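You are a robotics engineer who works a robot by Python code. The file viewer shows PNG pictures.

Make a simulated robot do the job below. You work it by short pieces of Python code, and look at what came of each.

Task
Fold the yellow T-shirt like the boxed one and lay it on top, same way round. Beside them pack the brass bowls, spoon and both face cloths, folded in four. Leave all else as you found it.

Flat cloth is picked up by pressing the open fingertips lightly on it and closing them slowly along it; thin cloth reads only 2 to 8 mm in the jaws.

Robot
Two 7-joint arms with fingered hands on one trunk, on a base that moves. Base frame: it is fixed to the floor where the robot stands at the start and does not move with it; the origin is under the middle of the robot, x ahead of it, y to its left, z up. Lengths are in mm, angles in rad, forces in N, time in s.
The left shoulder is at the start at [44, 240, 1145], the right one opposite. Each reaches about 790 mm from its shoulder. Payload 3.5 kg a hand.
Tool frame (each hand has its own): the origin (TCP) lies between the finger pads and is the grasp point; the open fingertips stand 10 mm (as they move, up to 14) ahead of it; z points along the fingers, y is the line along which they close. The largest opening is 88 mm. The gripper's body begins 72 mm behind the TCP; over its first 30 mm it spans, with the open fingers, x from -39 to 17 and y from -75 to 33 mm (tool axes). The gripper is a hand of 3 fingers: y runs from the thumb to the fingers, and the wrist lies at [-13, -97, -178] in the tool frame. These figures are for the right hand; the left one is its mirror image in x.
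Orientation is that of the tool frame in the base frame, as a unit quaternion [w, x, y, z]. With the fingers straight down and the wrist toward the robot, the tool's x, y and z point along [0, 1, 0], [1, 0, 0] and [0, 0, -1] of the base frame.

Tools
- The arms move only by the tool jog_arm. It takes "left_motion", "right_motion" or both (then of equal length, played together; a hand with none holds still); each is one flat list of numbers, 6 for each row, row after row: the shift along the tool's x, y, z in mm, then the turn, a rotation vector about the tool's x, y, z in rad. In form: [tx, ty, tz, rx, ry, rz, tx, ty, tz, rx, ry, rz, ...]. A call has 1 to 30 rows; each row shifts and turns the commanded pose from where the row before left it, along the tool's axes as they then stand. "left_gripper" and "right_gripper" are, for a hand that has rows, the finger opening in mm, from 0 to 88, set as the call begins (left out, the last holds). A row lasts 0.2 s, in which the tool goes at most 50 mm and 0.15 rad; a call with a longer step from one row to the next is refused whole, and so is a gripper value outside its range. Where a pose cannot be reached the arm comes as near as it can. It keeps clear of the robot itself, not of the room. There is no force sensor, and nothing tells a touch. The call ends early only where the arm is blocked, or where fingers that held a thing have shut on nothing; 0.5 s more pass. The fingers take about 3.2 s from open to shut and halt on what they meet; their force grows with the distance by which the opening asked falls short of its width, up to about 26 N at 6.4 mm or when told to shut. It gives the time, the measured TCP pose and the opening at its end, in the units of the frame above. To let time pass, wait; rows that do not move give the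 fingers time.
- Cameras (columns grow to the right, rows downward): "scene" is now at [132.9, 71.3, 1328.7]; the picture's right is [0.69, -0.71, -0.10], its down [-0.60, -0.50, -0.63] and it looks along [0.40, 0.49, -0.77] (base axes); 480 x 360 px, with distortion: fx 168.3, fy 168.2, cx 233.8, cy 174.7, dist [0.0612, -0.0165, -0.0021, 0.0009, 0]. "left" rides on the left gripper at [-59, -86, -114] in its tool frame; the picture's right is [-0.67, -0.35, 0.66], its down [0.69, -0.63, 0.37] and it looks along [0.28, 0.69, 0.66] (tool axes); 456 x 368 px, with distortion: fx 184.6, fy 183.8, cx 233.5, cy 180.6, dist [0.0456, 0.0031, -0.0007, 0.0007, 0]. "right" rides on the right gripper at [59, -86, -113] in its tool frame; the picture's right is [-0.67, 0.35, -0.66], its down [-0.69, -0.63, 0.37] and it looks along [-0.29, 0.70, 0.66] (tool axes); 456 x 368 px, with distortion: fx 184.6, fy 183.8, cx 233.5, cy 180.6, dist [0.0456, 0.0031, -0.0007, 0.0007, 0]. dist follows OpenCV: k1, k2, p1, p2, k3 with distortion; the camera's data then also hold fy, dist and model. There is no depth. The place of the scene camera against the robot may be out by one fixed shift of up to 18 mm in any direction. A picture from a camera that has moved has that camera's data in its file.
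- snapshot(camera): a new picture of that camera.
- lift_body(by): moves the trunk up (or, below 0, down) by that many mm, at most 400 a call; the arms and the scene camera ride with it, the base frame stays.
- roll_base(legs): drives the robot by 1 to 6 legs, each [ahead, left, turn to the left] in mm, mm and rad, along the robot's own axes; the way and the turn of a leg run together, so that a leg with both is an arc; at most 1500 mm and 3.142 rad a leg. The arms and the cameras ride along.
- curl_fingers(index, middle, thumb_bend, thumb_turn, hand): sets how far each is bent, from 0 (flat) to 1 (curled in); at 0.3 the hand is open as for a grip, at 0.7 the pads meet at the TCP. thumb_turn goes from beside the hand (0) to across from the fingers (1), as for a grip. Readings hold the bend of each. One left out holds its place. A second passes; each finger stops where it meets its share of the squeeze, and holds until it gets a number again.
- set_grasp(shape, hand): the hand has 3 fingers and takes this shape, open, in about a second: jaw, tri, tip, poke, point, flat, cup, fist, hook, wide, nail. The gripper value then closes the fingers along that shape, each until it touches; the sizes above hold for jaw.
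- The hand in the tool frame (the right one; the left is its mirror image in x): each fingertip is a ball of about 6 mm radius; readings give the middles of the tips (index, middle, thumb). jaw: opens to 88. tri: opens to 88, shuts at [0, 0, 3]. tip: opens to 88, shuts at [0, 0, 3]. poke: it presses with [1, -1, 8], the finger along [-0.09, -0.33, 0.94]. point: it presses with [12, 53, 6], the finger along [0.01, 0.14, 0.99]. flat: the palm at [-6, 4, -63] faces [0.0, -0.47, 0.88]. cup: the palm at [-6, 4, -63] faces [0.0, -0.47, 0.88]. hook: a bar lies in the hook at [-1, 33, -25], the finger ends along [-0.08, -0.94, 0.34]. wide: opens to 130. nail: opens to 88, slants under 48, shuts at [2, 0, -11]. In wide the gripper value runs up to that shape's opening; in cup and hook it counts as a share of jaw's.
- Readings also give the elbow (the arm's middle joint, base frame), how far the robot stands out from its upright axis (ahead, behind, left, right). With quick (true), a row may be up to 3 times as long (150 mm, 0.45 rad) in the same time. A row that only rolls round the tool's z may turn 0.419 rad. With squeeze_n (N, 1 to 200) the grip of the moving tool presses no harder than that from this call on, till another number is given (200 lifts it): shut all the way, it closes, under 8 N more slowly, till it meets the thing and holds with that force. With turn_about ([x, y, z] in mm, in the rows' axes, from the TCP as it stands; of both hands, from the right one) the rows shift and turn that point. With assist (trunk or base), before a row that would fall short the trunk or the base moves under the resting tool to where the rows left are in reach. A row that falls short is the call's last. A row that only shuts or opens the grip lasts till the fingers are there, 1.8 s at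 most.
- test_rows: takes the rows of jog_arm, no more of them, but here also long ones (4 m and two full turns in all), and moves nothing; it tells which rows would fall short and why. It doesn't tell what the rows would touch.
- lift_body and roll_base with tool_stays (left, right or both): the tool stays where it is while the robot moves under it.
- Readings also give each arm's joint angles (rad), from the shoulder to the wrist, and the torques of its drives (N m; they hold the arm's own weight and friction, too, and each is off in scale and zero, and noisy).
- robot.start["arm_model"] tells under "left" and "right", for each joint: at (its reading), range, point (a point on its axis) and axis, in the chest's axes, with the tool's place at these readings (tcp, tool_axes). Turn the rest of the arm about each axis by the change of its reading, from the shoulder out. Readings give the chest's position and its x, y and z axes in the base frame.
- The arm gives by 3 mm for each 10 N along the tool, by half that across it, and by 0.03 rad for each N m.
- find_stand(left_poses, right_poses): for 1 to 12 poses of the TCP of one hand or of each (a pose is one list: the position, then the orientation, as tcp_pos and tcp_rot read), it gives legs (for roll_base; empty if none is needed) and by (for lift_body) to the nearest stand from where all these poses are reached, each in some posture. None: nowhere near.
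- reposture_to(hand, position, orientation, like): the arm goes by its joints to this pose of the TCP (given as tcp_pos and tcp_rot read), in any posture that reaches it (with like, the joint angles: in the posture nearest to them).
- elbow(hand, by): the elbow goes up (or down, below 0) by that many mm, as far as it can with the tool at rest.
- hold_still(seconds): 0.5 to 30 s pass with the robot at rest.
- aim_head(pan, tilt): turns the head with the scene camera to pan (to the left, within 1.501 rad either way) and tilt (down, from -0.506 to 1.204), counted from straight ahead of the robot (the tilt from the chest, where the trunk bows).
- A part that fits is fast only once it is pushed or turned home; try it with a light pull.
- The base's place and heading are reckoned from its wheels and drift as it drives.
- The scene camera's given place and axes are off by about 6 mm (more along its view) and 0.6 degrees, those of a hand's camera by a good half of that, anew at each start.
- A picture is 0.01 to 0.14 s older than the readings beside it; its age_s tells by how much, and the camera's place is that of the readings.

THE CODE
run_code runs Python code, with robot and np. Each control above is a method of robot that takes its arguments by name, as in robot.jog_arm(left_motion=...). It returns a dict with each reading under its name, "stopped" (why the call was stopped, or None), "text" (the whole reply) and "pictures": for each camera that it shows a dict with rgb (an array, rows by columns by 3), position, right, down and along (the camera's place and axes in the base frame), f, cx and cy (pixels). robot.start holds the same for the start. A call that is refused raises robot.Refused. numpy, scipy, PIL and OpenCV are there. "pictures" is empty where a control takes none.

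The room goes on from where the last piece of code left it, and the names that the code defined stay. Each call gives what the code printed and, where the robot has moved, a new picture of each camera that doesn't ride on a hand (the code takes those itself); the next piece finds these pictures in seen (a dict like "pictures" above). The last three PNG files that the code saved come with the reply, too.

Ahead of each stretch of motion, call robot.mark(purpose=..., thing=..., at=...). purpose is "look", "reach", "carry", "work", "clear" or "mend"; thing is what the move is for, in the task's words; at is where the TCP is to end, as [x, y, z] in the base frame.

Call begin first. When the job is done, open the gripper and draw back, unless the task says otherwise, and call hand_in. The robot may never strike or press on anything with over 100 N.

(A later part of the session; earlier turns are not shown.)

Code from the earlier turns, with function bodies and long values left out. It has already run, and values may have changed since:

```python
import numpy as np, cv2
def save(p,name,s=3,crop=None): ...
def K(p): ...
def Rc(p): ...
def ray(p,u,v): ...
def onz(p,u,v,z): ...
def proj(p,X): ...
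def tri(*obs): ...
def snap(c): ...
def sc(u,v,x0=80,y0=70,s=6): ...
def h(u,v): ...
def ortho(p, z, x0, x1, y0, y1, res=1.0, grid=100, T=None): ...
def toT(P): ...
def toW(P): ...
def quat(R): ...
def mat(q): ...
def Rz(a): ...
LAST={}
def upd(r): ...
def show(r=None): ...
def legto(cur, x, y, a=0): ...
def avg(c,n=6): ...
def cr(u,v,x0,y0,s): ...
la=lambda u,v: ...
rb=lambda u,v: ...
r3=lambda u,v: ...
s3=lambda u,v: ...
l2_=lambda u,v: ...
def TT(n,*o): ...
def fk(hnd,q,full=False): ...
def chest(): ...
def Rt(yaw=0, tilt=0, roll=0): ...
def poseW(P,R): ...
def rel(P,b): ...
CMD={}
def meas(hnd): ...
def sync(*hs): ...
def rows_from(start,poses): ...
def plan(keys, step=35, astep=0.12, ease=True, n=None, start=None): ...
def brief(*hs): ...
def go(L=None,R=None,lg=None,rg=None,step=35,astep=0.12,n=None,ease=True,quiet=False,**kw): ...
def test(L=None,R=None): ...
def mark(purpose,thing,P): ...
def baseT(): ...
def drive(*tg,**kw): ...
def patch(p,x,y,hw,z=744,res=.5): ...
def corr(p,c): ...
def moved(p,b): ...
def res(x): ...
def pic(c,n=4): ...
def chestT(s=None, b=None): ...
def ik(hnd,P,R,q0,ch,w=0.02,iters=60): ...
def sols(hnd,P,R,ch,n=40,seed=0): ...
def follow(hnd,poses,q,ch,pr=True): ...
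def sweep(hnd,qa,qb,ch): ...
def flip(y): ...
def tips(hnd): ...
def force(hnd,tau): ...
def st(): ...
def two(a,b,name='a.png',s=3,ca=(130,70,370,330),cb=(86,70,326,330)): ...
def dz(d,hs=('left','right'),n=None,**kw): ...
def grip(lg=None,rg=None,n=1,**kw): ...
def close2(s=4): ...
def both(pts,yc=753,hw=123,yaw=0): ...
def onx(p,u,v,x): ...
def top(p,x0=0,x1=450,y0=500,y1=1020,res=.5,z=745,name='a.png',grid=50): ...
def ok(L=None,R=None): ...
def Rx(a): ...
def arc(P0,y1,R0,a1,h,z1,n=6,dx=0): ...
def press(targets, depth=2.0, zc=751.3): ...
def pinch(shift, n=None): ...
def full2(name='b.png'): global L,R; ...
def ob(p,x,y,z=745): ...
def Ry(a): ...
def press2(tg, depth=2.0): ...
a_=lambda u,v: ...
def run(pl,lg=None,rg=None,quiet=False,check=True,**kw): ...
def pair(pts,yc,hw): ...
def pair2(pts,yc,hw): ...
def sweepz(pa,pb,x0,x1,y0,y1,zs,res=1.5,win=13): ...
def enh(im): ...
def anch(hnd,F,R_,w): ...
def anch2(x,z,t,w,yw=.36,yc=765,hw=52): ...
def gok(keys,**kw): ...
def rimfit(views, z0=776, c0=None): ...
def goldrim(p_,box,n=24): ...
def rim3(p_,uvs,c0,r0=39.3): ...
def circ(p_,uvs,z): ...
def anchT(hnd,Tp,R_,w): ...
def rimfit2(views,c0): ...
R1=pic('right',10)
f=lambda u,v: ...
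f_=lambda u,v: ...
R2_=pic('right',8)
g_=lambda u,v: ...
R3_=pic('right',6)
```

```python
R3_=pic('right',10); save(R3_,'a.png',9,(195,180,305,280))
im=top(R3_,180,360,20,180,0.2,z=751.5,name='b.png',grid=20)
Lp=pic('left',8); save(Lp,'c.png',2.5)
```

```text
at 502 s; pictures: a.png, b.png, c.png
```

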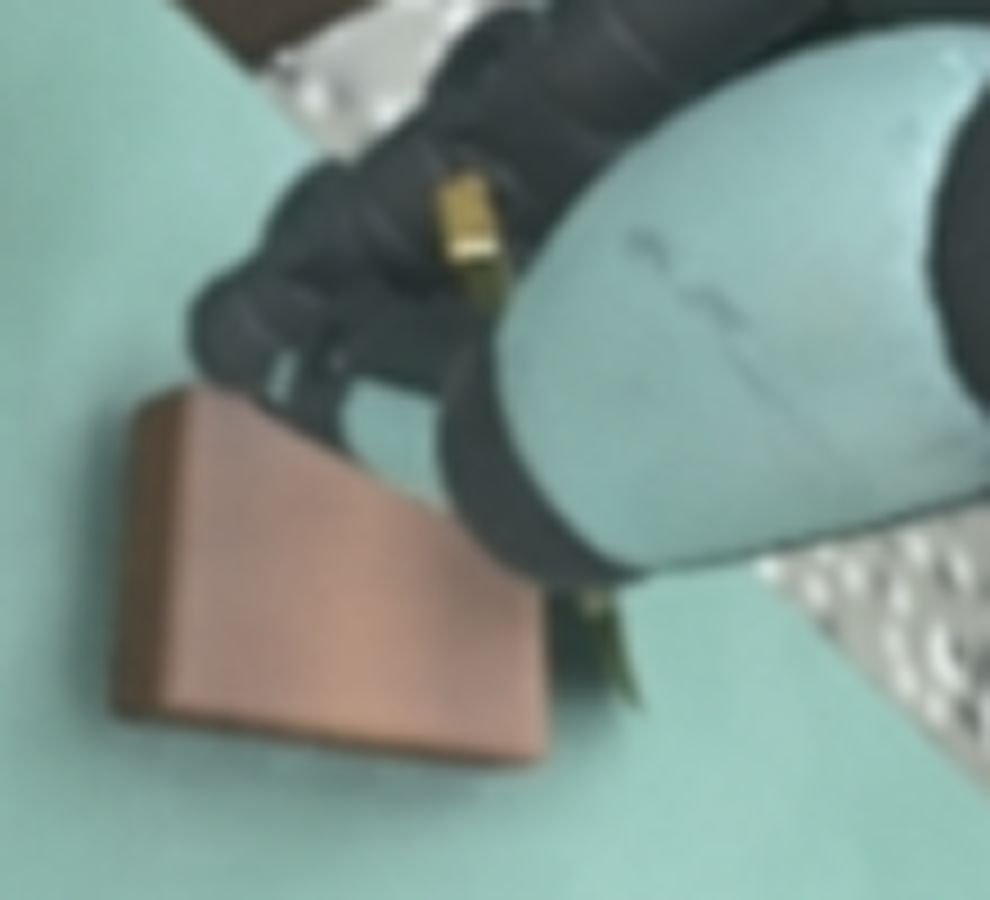

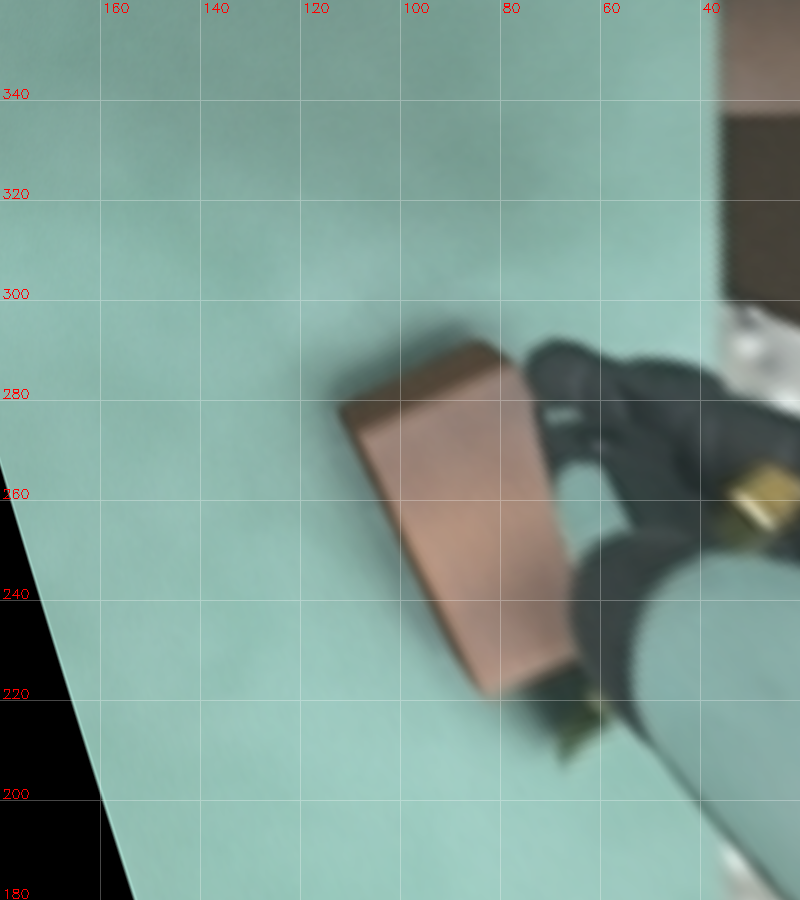

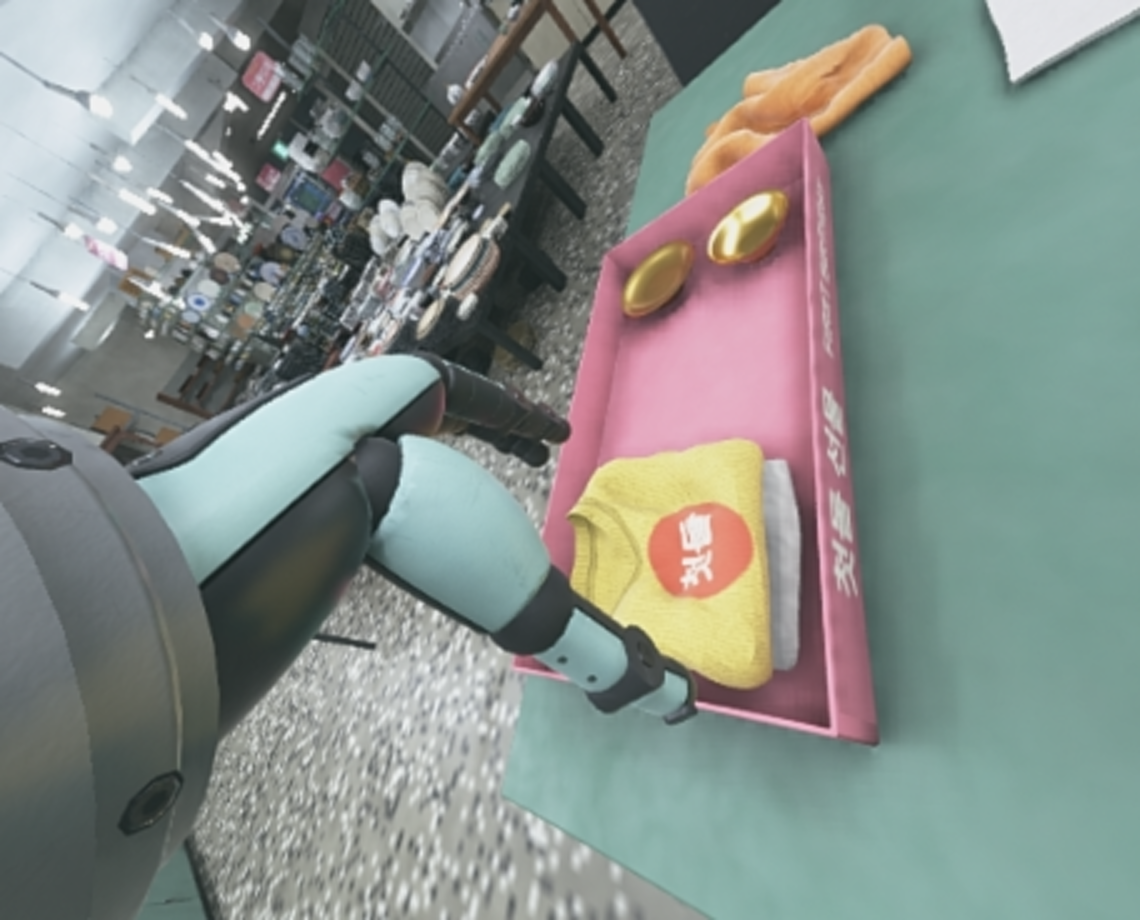

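```python
mark('mend','spoon',(301,92,753))
upd(robot.aim_head(pan=-0.95,tilt=0.35))
S=pic('scene',12); u_,v_=proj(S,toW((260,80,780)))[:2] if np.ndim(proj(S,toW((260,80,780))))==1 else proj(S,toW((260,80,780)))[0]
print(u_,v_); u_=int(u_);v_=int(v_)
save(S,'a.png',14,(u_-35,v_-30,u_+35,v_+30)); save(S,'b.png',2.5)
```

```text
242.180471062061 178.49128181294705
at 504 s; pictures: scene, a.png, b.png
```

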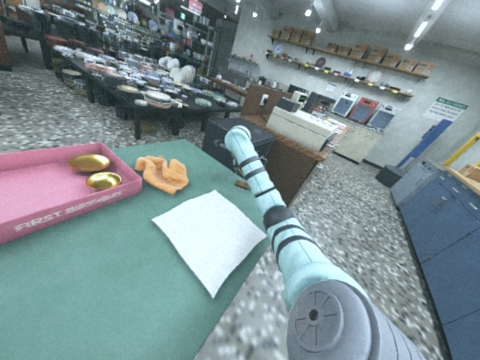

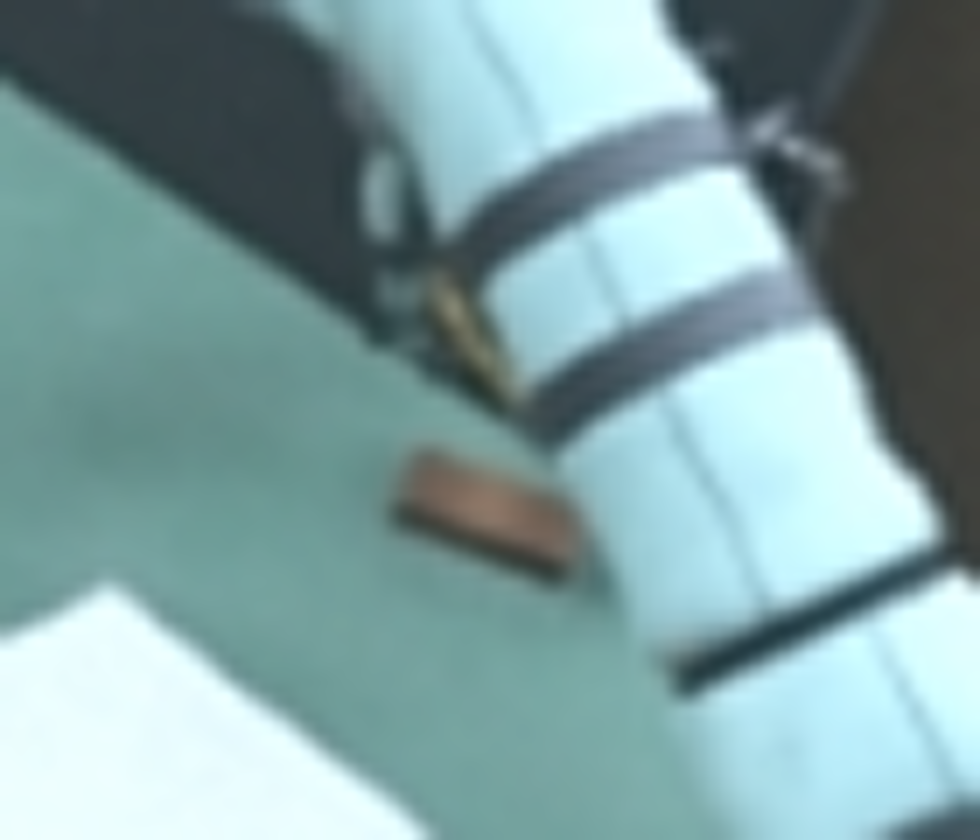

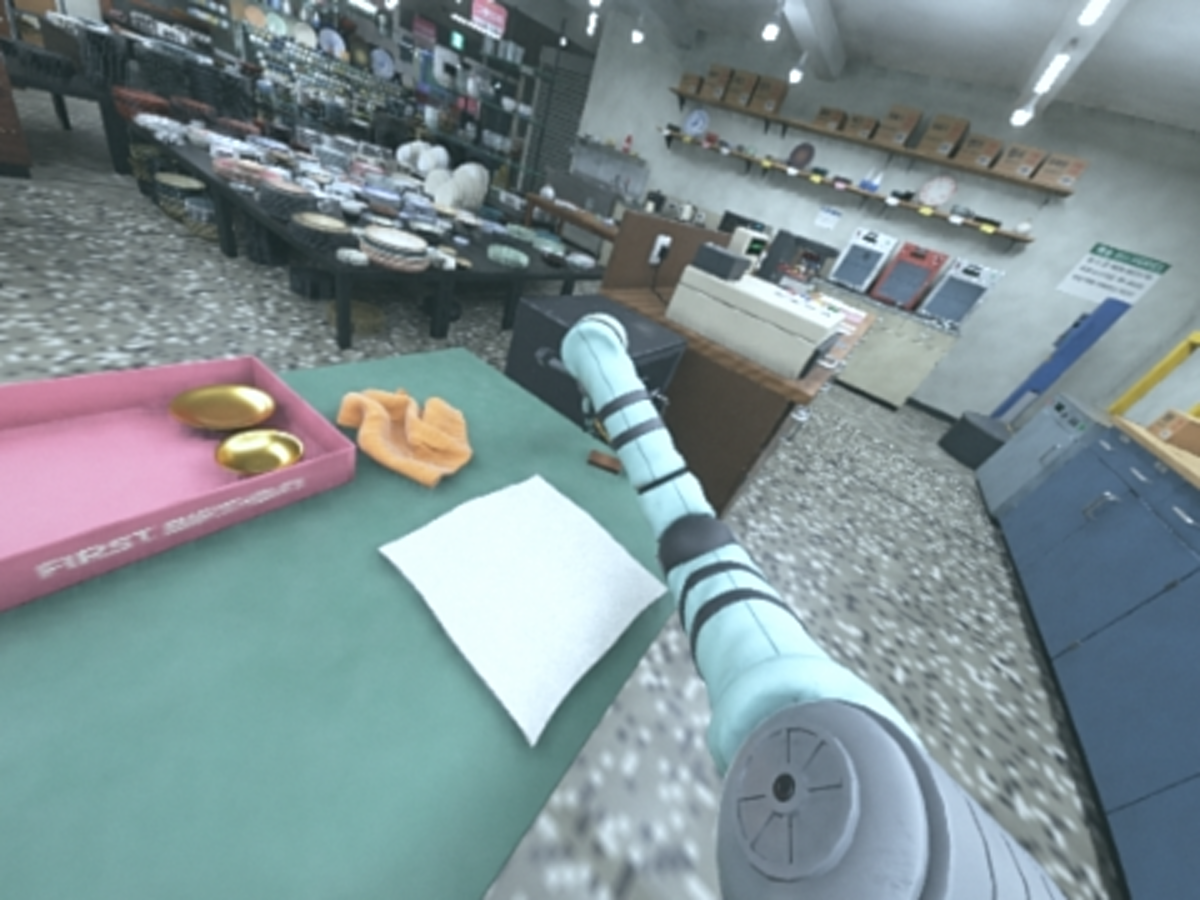

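```python
mark('mend','spoon',(306,95,752))
go(None,[((305,94,765),Rt(-1.57,0.02)),((306,95,752),Rt(-1.57,0.02))],step=8)
R3_=pic('right',6); save(R3_,'a.png',4,(120,120,360,330)); st()
```

```text
right [305.4  94.6 752.8] err [-0.6 -0.4  0.8] 0.001 grip 0.0 q [0.752, 1.065, 0.272, 1.333, 1.031, -2.272, 2.011] el [ 26. 259. 832.]
left [431.8 862.9 944.2] err [-0.1 -1.2  0.2] g 91.6 tipz [947.1 948.  938.8] tau [15.11, 4.75, 5.57, 0.94, 0.08, 0.35] bend [0.29, 0.29, 0.37, 0.97]
right [305.4  94.6 752.8] err [-0.6 -0.4  0.8] g 0.0 tipz [751.7 750.3 753.1] tau [7.05, 13.91, 3.05, 3.05, -0.34, -0.07] bend [0.72, 0.71, 0.72, 1.0]
at 506 s; pictures: scene, a.png
```

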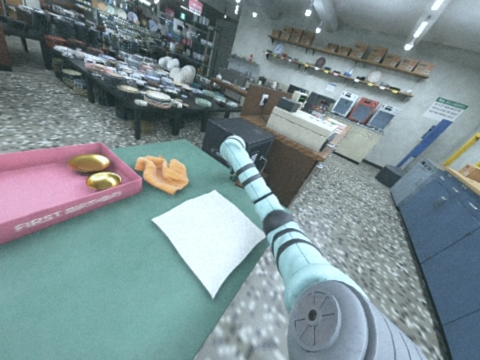

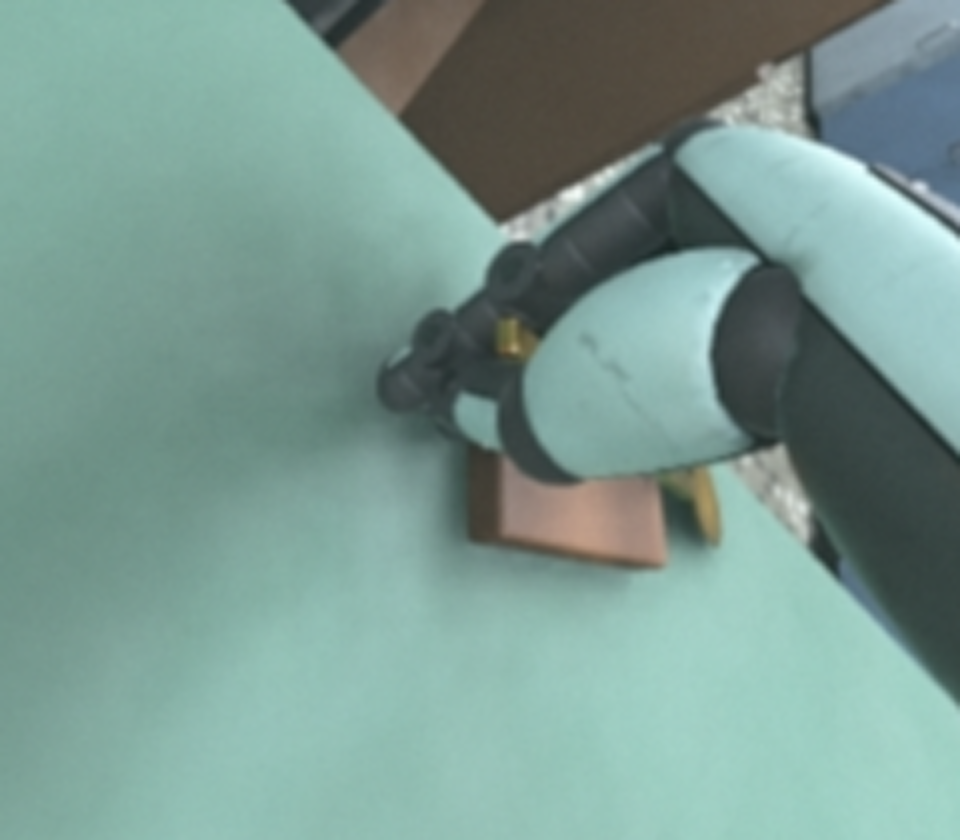

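```python
grip(None,34)
R3_=pic('right',6); save(R3_,'b.png',4,(120,120,360,330)); st()
```

```text
left [431.7 862.8 944.2] err [-0.1 -1.3  0.2] g 91.6 tipz [947.1 948.  938.8] tau [14.98, 4.94, 5.56, 0.98, 0.05, 0.34] bend [0.29, 0.29, 0.37, 0.97]
right [306.1  94.6 752.2] err [ 0.1 -0.4  0.2] g 34.0 tipz [750.2 749.  750.1] tau [7.45, 14.35, 2.87, 2.97, -0.36, -0.1] bend [0.55, 0.55, 0.54, 1.0]
at 507 s; pictures: scene, b.png
```

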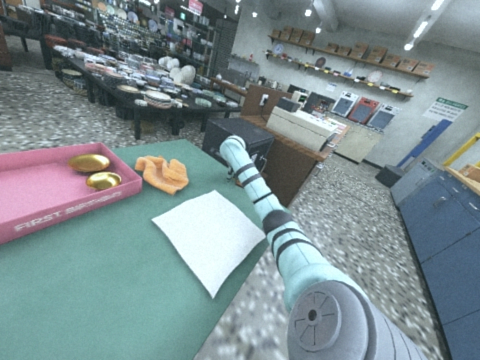

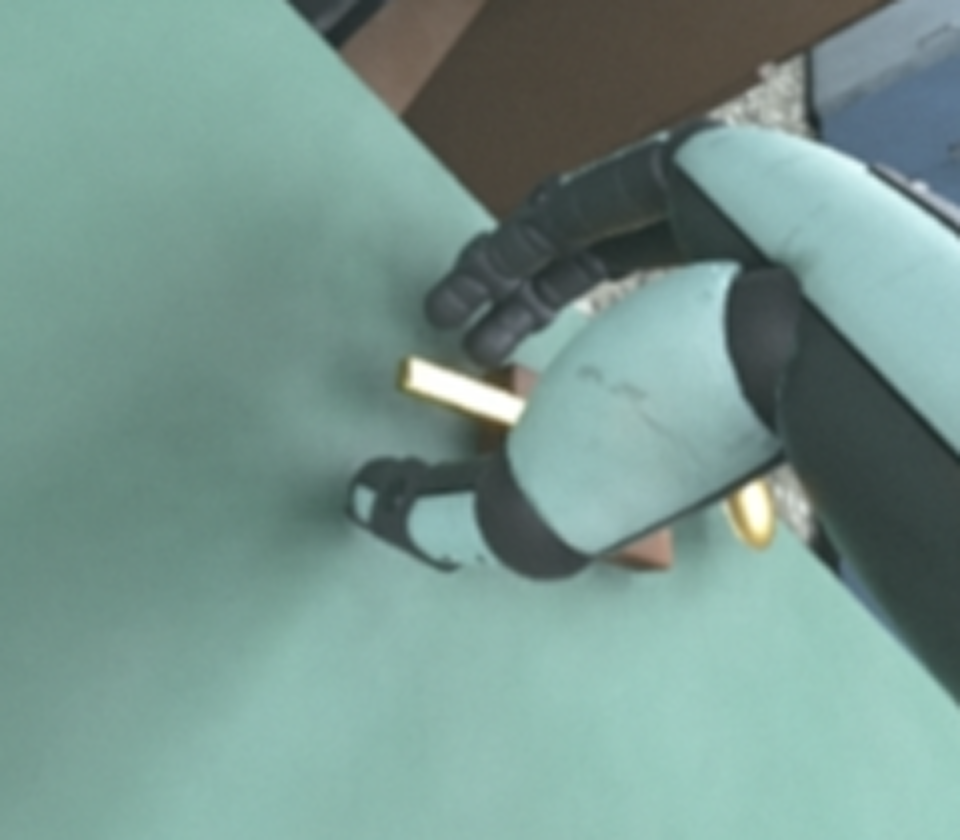

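```python
mark('reach','spoon',(240,76,756))
go(None,[((304,95,780),Rt(-1.55,0.0)),((262,84,805),Rt(-1.33,0))],step=25,quiet=True)
upd(robot.set_grasp(shape='nail',hand='right')); st(); print(LAST['right_fingertips'])
R4_=pic('right',8); save(R4_,'a.png',4,(120,120,360,330))
im=top(R4_,160,340,20,180,0.2,z=753,name='b.png',grid=20)
```

```text
left [431.7 862.8 944.3] err [-0.2 -1.3  0.3] g 91.6 tipz [947.2 948.1 938.9] tau [15.01, 5.22, 5.48, 1.27, 0.05, 0.35] bend [0.29, 0.29, 0.37, 0.97]
right [261.7  84.2 805.2] err [-0.3  0.2  0.2] g 82.0 tipz [803.  840.7 804.2] tau [5.62, 15.2, 3.36, 2.68, -0.31, -0.03] bend [0.31, 0.91, 0.31, 0.98]
[[1.4, 49.3, 2.3], [-8.3, -2.5, -35.5], [0.8, -49.8, 0.9]]
at 510 s; pictures: scene, a.png, b.png
```

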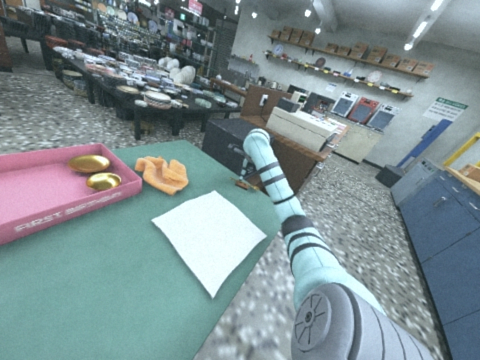

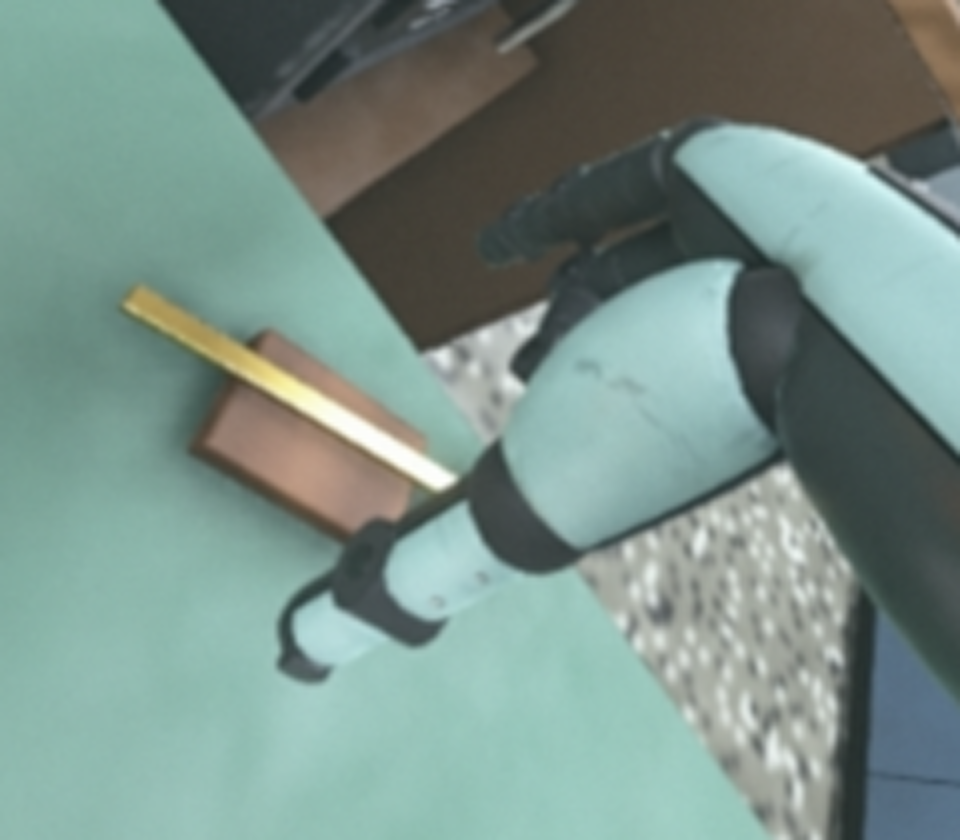

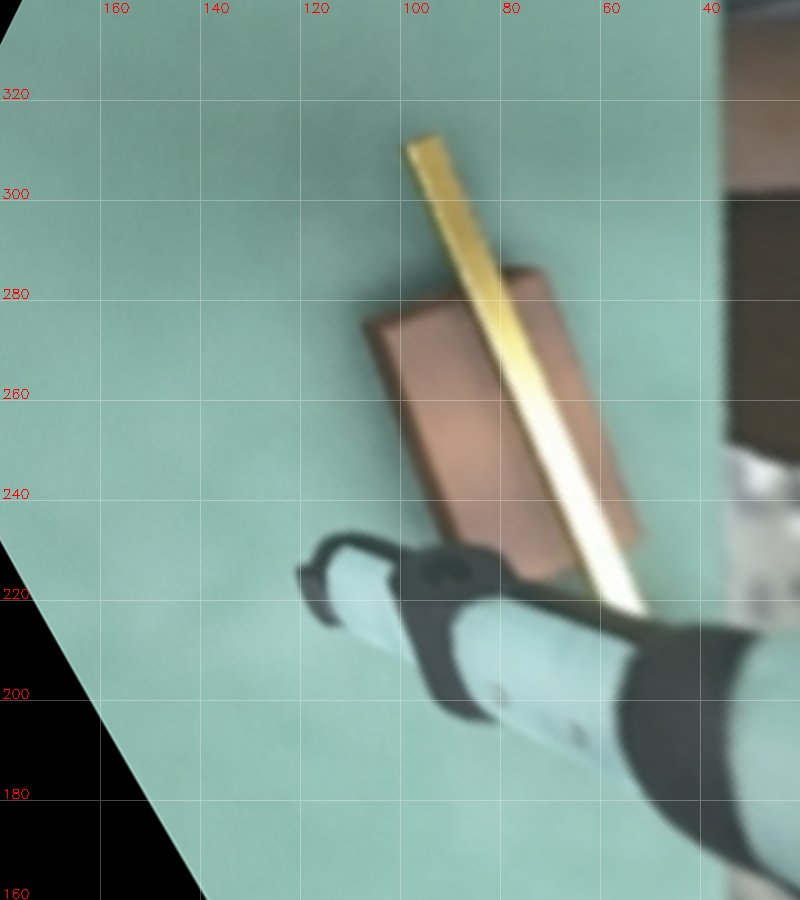

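```python
YS=-1.571+0.396
mark('reach','spoon',(241,66,747))
go(None,[((243,68,785),Rt(YS,0)),((241,66,772),Rt(YS,0))],rg=17,n=12)
st(); print(LAST['right_fingertips'], tips('right').round(1))
R5_=pic('right',8); save(R5_,'a.png',5,(140,130,340,310))
```

```text
right [240.7  65.9 771.9] err [-0.3 -0.1 -0.1] 0.002 grip 17.0 q [0.382, 1.096, 0.628, 1.553, 1.147, -2.028, 1.468] el [-58. 233. 828.]
left [431.8 862.9 944.2] err [-0.1 -1.2  0.2] g 91.6 tipz [947.1 948.  938.8] tau [14.91, 4.89, 5.54, 1.07, 0.06, 0.35] bend [0.29, 0.29, 0.37, 0.97]
right [240.7  65.9 771.9] err [-0.3 -0.1 -0.1] g 17.0 tipz [781.9 811.7 784. ] tau [4.68, 15.87, 3.42, 2.55, -0.26, 0.01] bend [0.72, 0.93, 0.5, 1.0]
[[2.3, 14.9, -10.0], [-8.1, -3.0, -39.8], [2.0, -15.2, -12.1]] [[248.5  53.  781.9]
 [232.   65.5 811.7]
 [236.6  80.7 784. ]]
at 513 s; pictures: scene, a.png
```

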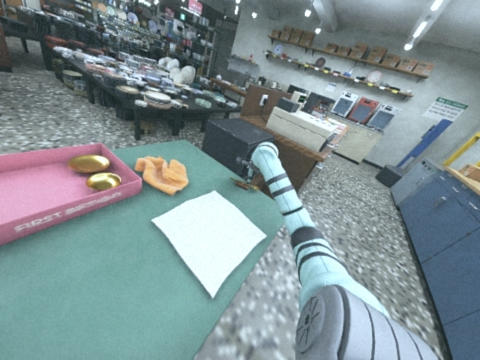

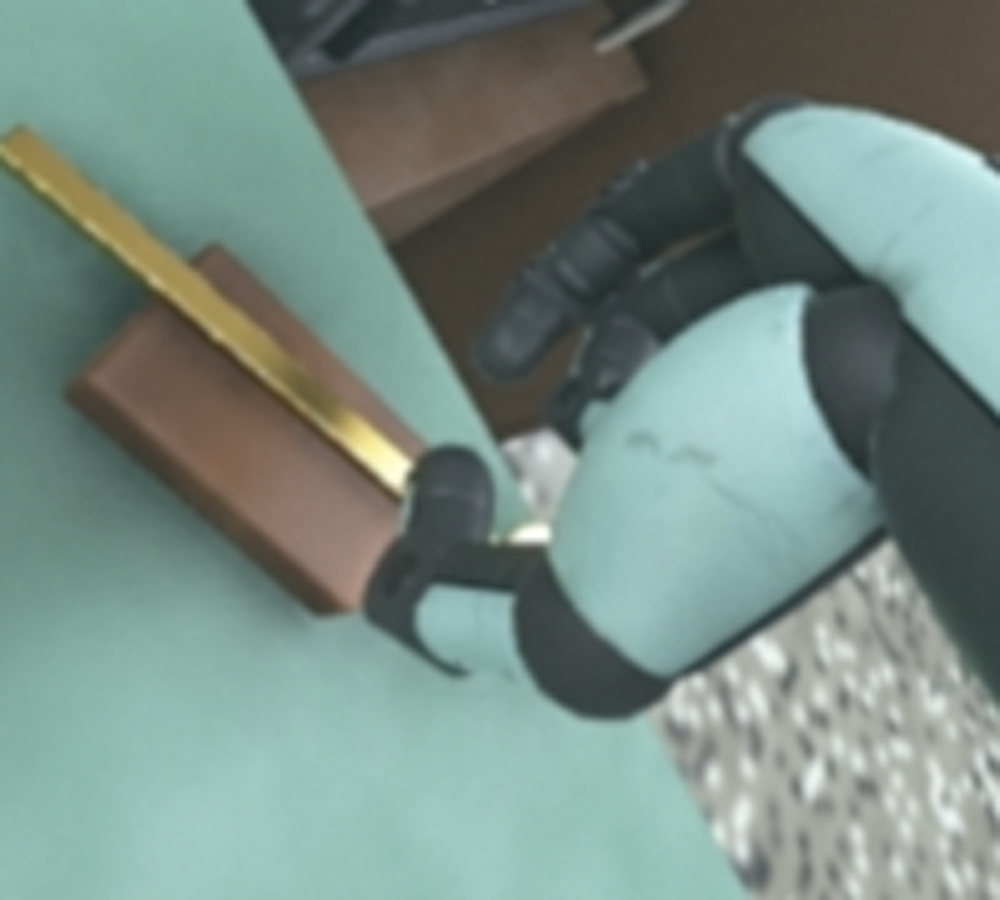

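```python
im=top(R5_,200,320,30,130,0.125,z=753.7,name='a.png',grid=10)
h_=lambda u,v:(140+(u+.5)/5-.5,130+(v+.5)/5-.5)
k4=lambda u,v:(120+(u+.5)/4-.5,120+(v+.5)/4-.5)
TT('FR',(R4_,*k4(268,329)),(R5_,*h_(215,243)))
TT('FL',(R4_,*k4(203,441)),(R5_,*h_(78,380)))
TT('endR',(R4_,*k4(138,285)),(R5_,*h_(22,125)))
```

```text
FR [285.7  70.6 751.4] [0.3, 0.3]
FL [274.1 101.8 748.6] [0.2, 0.2]
endR [312.8  94.  755.9] [0.3, 0.3]
at 513 s; pictures: a.png
```

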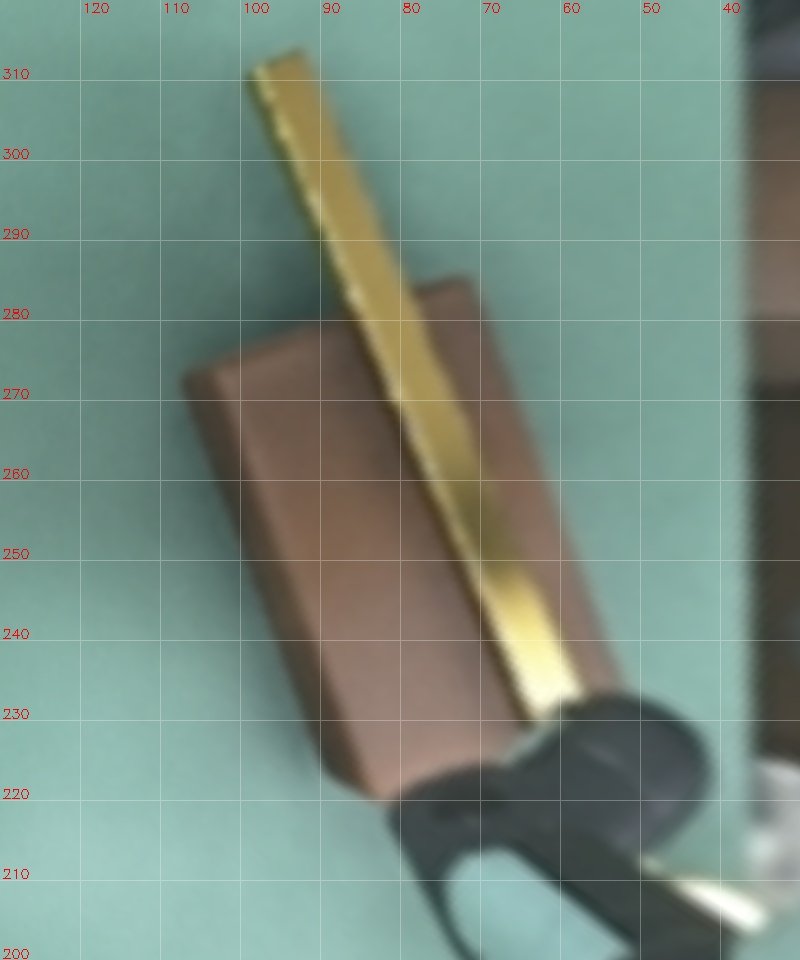

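```python
go(None,[((239.2,65.5,757),Rt(YS,0)),((239.2,65.5,749),Rt(YS,0))],rg=14,step=6,quiet=True)
st(); print(LAST['right_fingertips'], tips('right').round(1))
R6_=pic('right',8); save(R6_,'a.png',7,(170,160,310,290))
```

```text
left [431.7 862.8 944.3] err [-0.2 -1.3  0.3] g 91.6 tipz [947.2 948.1 938.9] tau [14.9, 4.92, 5.49, 1.04, 0.05, 0.37] bend [0.29, 0.29, 0.37, 0.97]
right [238.3  65.4 749.2] err [-0.9 -0.1  0.2] g 12.6 tipz [759.5 788.7 761.3] tau [4.46, 15.65, 3.44, 2.74, -0.34, 0.09] bend [0.72, 0.93, 0.5, 1.0]
[[2.1, 13.4, -10.3], [-6.9, -3.8, -39.5], [1.9, -12.8, -12.1]] [[245.4  53.8 759.5]
 [230.5  66.2 788.7]
 [235.1  77.9 761.3]]
at 514 s; pictures: scene, a.png
```

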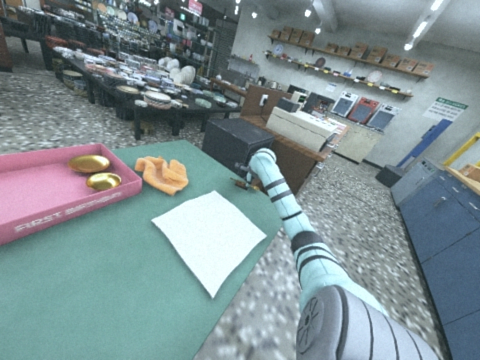

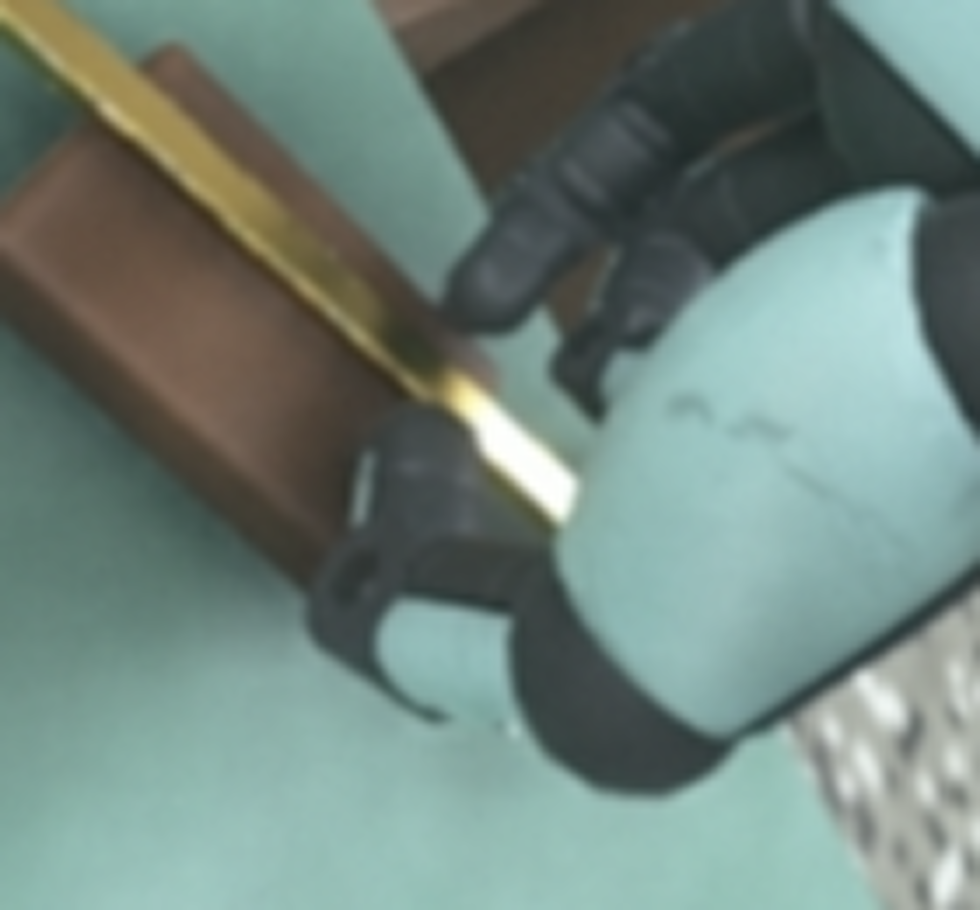

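```python
for z_ in (747,745.7):
    go(None,[((239.0,66.3,z_),Rt(YS,0))],quiet=True)
    e_=meas('right')[0]-CMD['right'][0]
    print(z_,e_.round(1),LAST['right_joint torques'],LAST['right_fingertips'],LAST['right_grip_width'])
    if e_[2]>0.7: break
R6_=pic('right',8); save(R6_,'a.png',7,(170,160,310,290))
```

```text
747 [-0.5  0.1  0.7] [3.94, 14.32, 3.14, 2.39, -0.1, 0.01, -0.03] [[2.1, 13.4, -10.3], [-6.9, -3.8, -39.5], [1.9, -12.8, -12.1]] 12.8
at 515 s; pictures: scene, a.png
```

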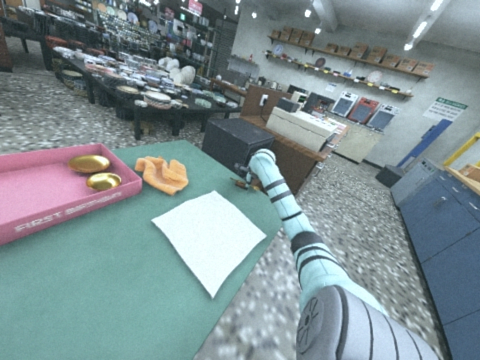

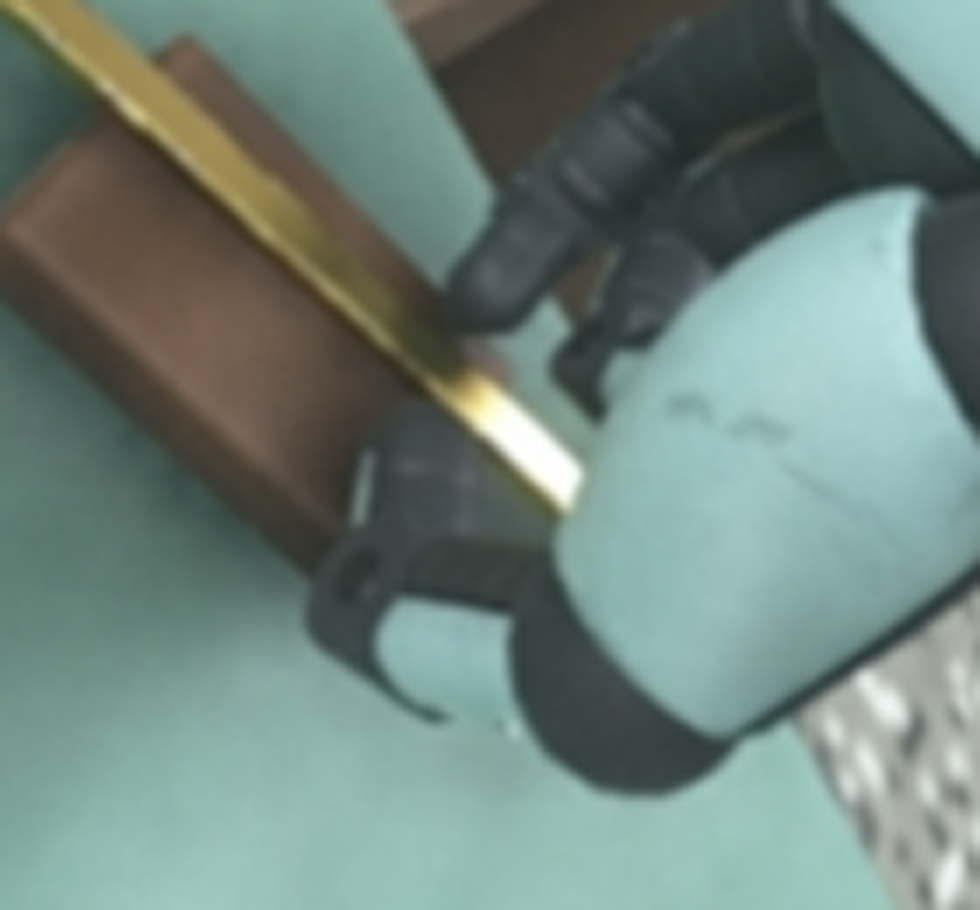

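```python
grip(None,0,squeeze_n=5); st(); print(LAST['right_fingertips'])
R6_=pic('right',8); save(R6_,'a.png',7,(170,160,310,290))
```

```text
left [431.6 862.9 944.4] err [-0.3 -1.3  0.4] g 91.6 tipz [947.3 948.2 939. ] tau [14.75, 5.14, 5.56, 0.91, 0.08, 0.37] bend [0.29, 0.29, 0.37, 0.97]
right [238.3  66.3 747.4] err [-0.7  0.   0.4] g 4.2 tipz [758.  791.1 758.7] tau [4.32, 15.18, 3.2, 2.65, -0.19, 0.05] bend [0.75, 0.97, 0.5, 1.0]
[[2.7, 7.4, -10.6], [-6.1, -4.5, -43.7], [1.6, -8.9, -11.3]]
at 516 s; pictures: scene, a.png
```

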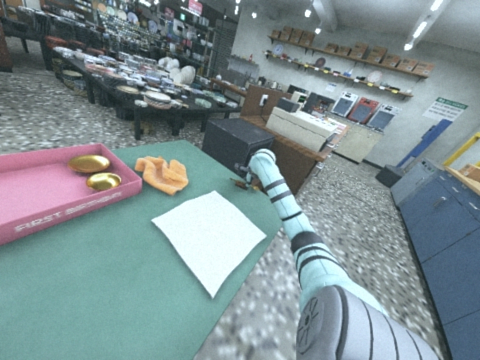

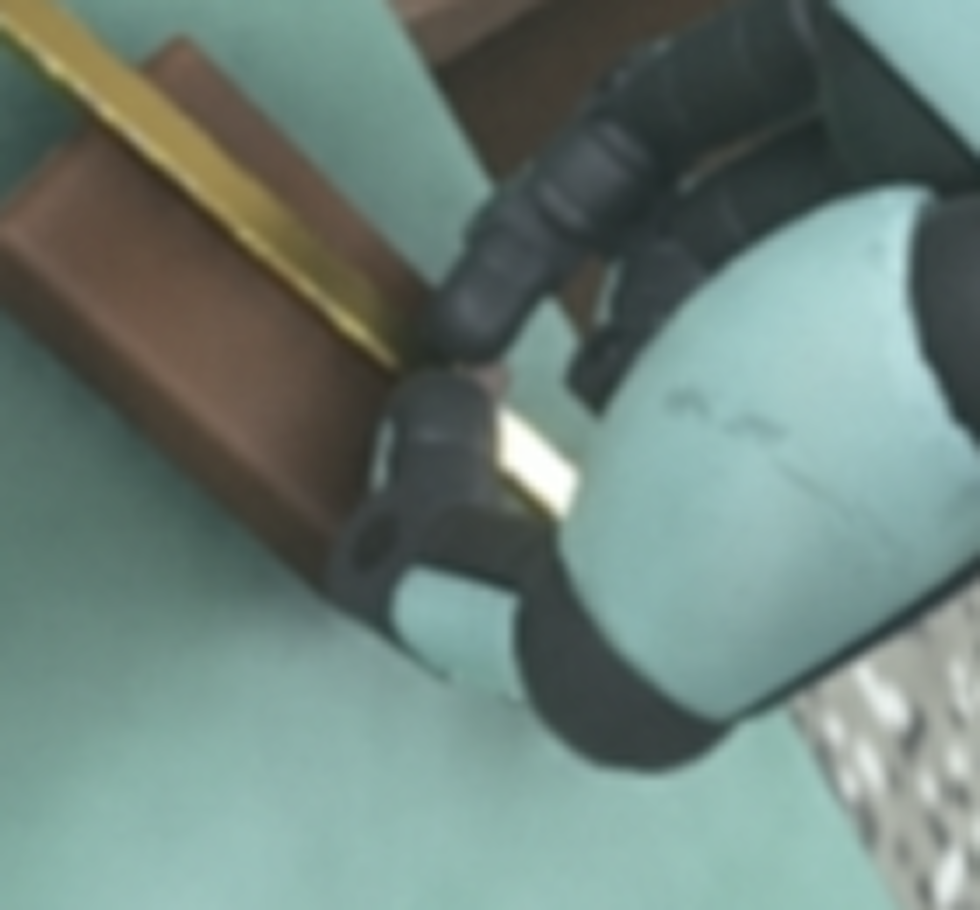

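```python
mark('carry','spoon',(465,635,742))
go(None,[((239.0,66.3,771),Rt(YS,0))],n=3,ease=False,quiet=True); st(); print(LAST['right_fingertips'])
R7_=pic('right',8); save(R7_,'a.png',4,(100,100,360,330))
```

```text
left [431.8 862.9 944.3] err [-0.1 -1.2  0.3] g 91.6 tipz [947.2 948.1 938.9] tau [14.87, 4.92, 5.44, 1.13, 0.08, 0.37] bend [0.29, 0.29, 0.37, 0.97]
right [239.2  66.6 771.1] err [0.2 0.3 0.1] g 3.2 tipz [781.7 819.3 781.9] tau [4.37, 15.79, 3.56, 2.78, -0.28, 0.0] bend [0.75, 0.99, 0.51, 1.0]
[[2.7, 7.4, -10.6], [-6.9, -2.3, -48.2], [1.8, -9.0, -10.8]]
at 517 s; pictures: scene, a.png
```

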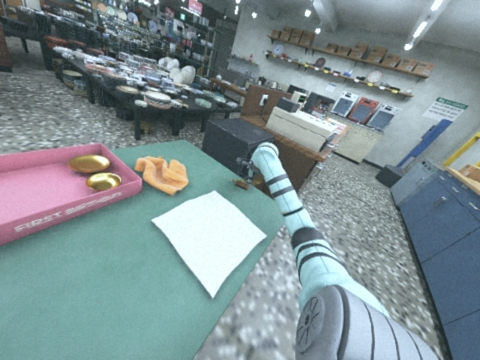

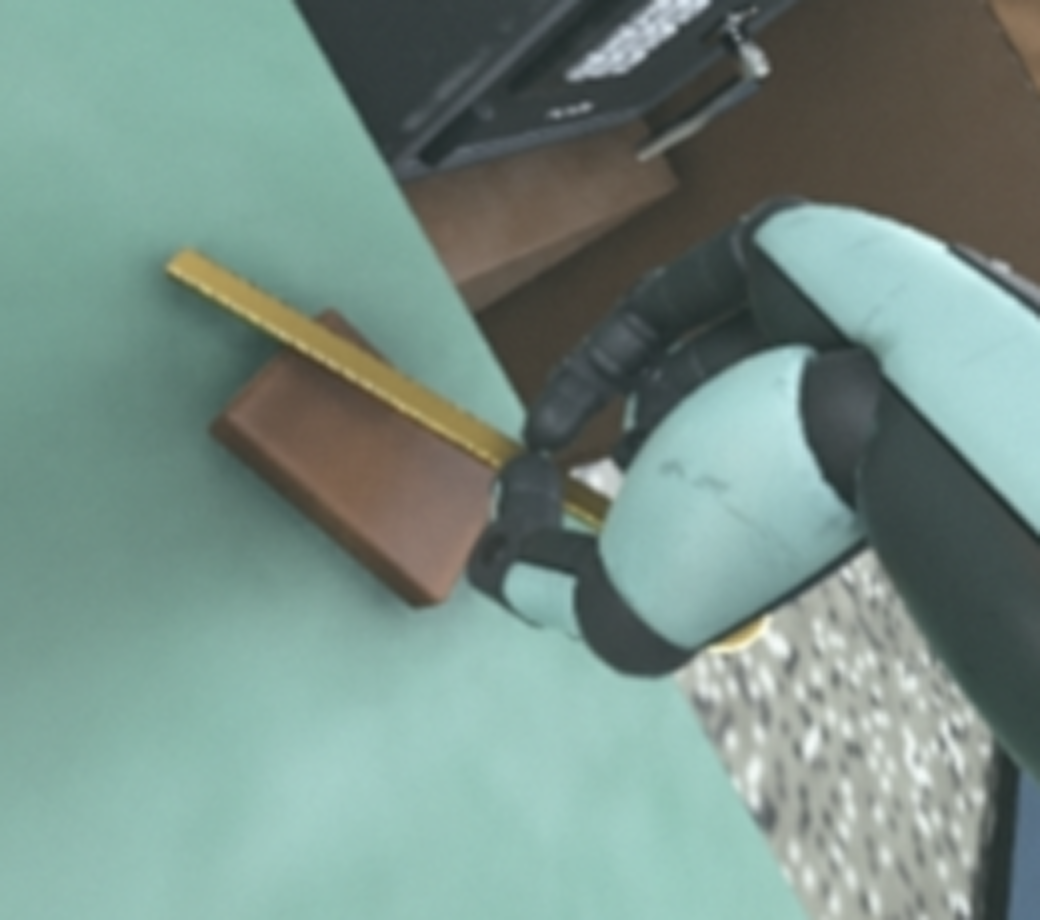

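```python
def spoon_end(p,u,v,Lh=77.5):
    P_,R_=meas('right'); G=P_+R_@np.array([2.2,-.8,-6.5]); c0=toT(p['position']); d=toT(onz(p,u,v,700))-c0; d/=np.linalg.norm(d)
    b=d@(c0-G); disc=b*b-((c0-G)@(c0-G)-Lh*Lh)
    return [( (c0+d*t).round(1), (R_.T@(c0+d*t-G)).round(1)) for t in (-b-np.sqrt(max(disc,0)),-b+np.sqrt(max(disc,0)))]
print(spoon_end(R7_,100+177/4,100+256/4))
```

```text
[(array([288. , 123.8, 803.9]), array([ 65. , -33.1, -26.2])), (array([307.1,  93.2, 746.1]), array([70.7,  2.4, 31.7]))]
at 517 s; pictures: none, as the robot has not moved
```

```python
go(None,[((241,74,787),Rt(YS,0)),((248,110,797),Rt(YS,0))],step=10,quiet=True); st(); print(LAST['right_fingertips'])
R7_=pic('right',8); save(R7_,'a.png',4,(100,100,360,330))
```

```text
left [431.7 862.8 944.2] err [-0.1 -1.3  0.2] g 91.6 tipz [947.1 948.  938.8] tau [15.03, 5.14, 5.58, 1.24, 0.05, 0.35] bend [0.29, 0.29, 0.37, 0.97]
right [247.7 109.8 797.1] err [-0.3 -0.2  0.1] g 1.6 tipz [806.1 845.3 808.7] tau [5.11, 14.44, 3.65, 2.33, -0.27, -0.02] bend [0.74, 0.99, 0.51, 1.0]
[[3.7, 7.1, -9.0], [-6.9, -2.3, -48.2], [3.2, -8.1, -11.6]]
at 519 s; pictures: scene, a.png
```

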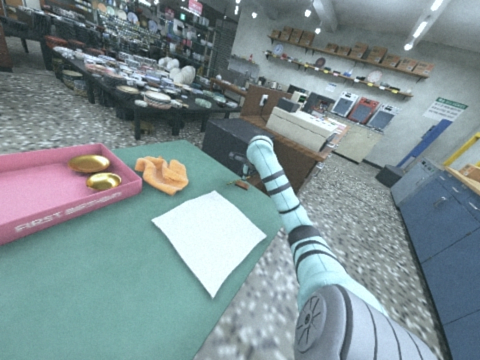

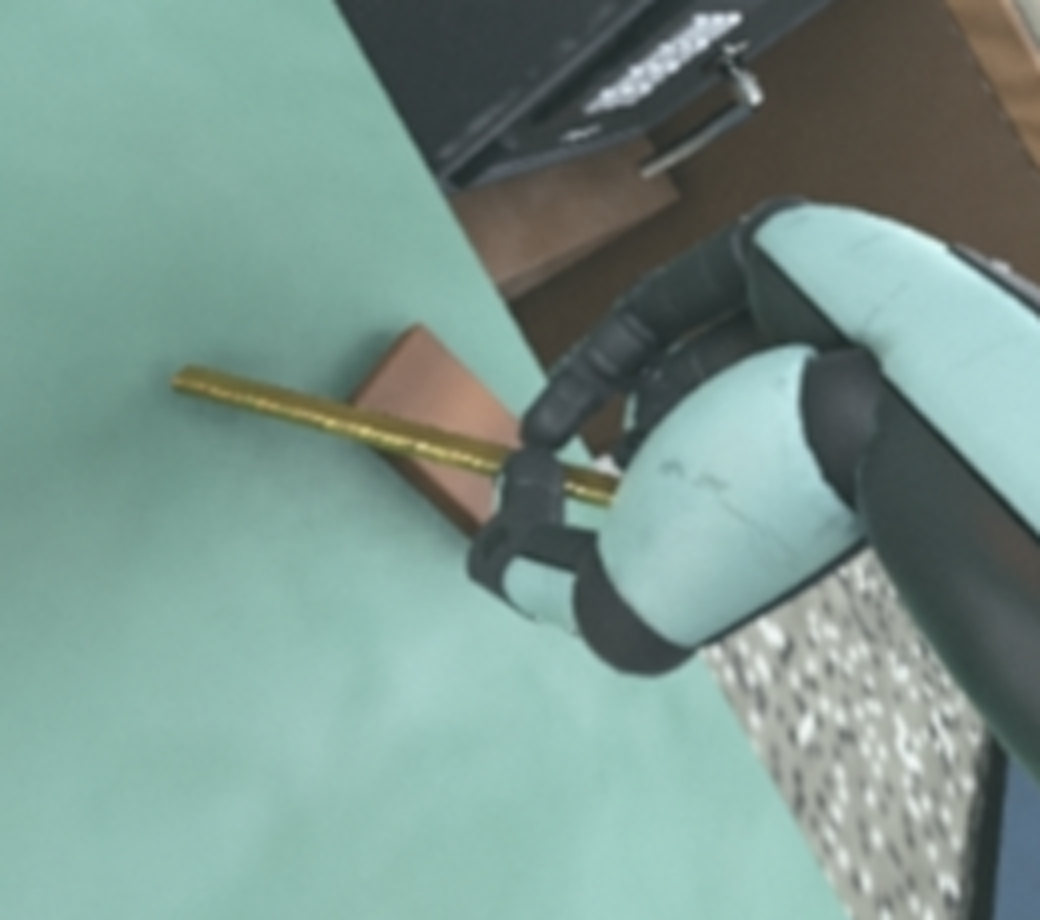

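```python
print(spoon_end(R7_,100+178/4,100+376/4))
save(R7_,'a.png',10,(190,180,290,260))
```

```text
[(array([282.8, 175.1, 832.4]), array([ 55.3, -46.1, -28.8])), (array([296.9, 137.2, 748.1]), array([53.8, -5.6, 55.5]))]
at 519 s; pictures: a.png
```

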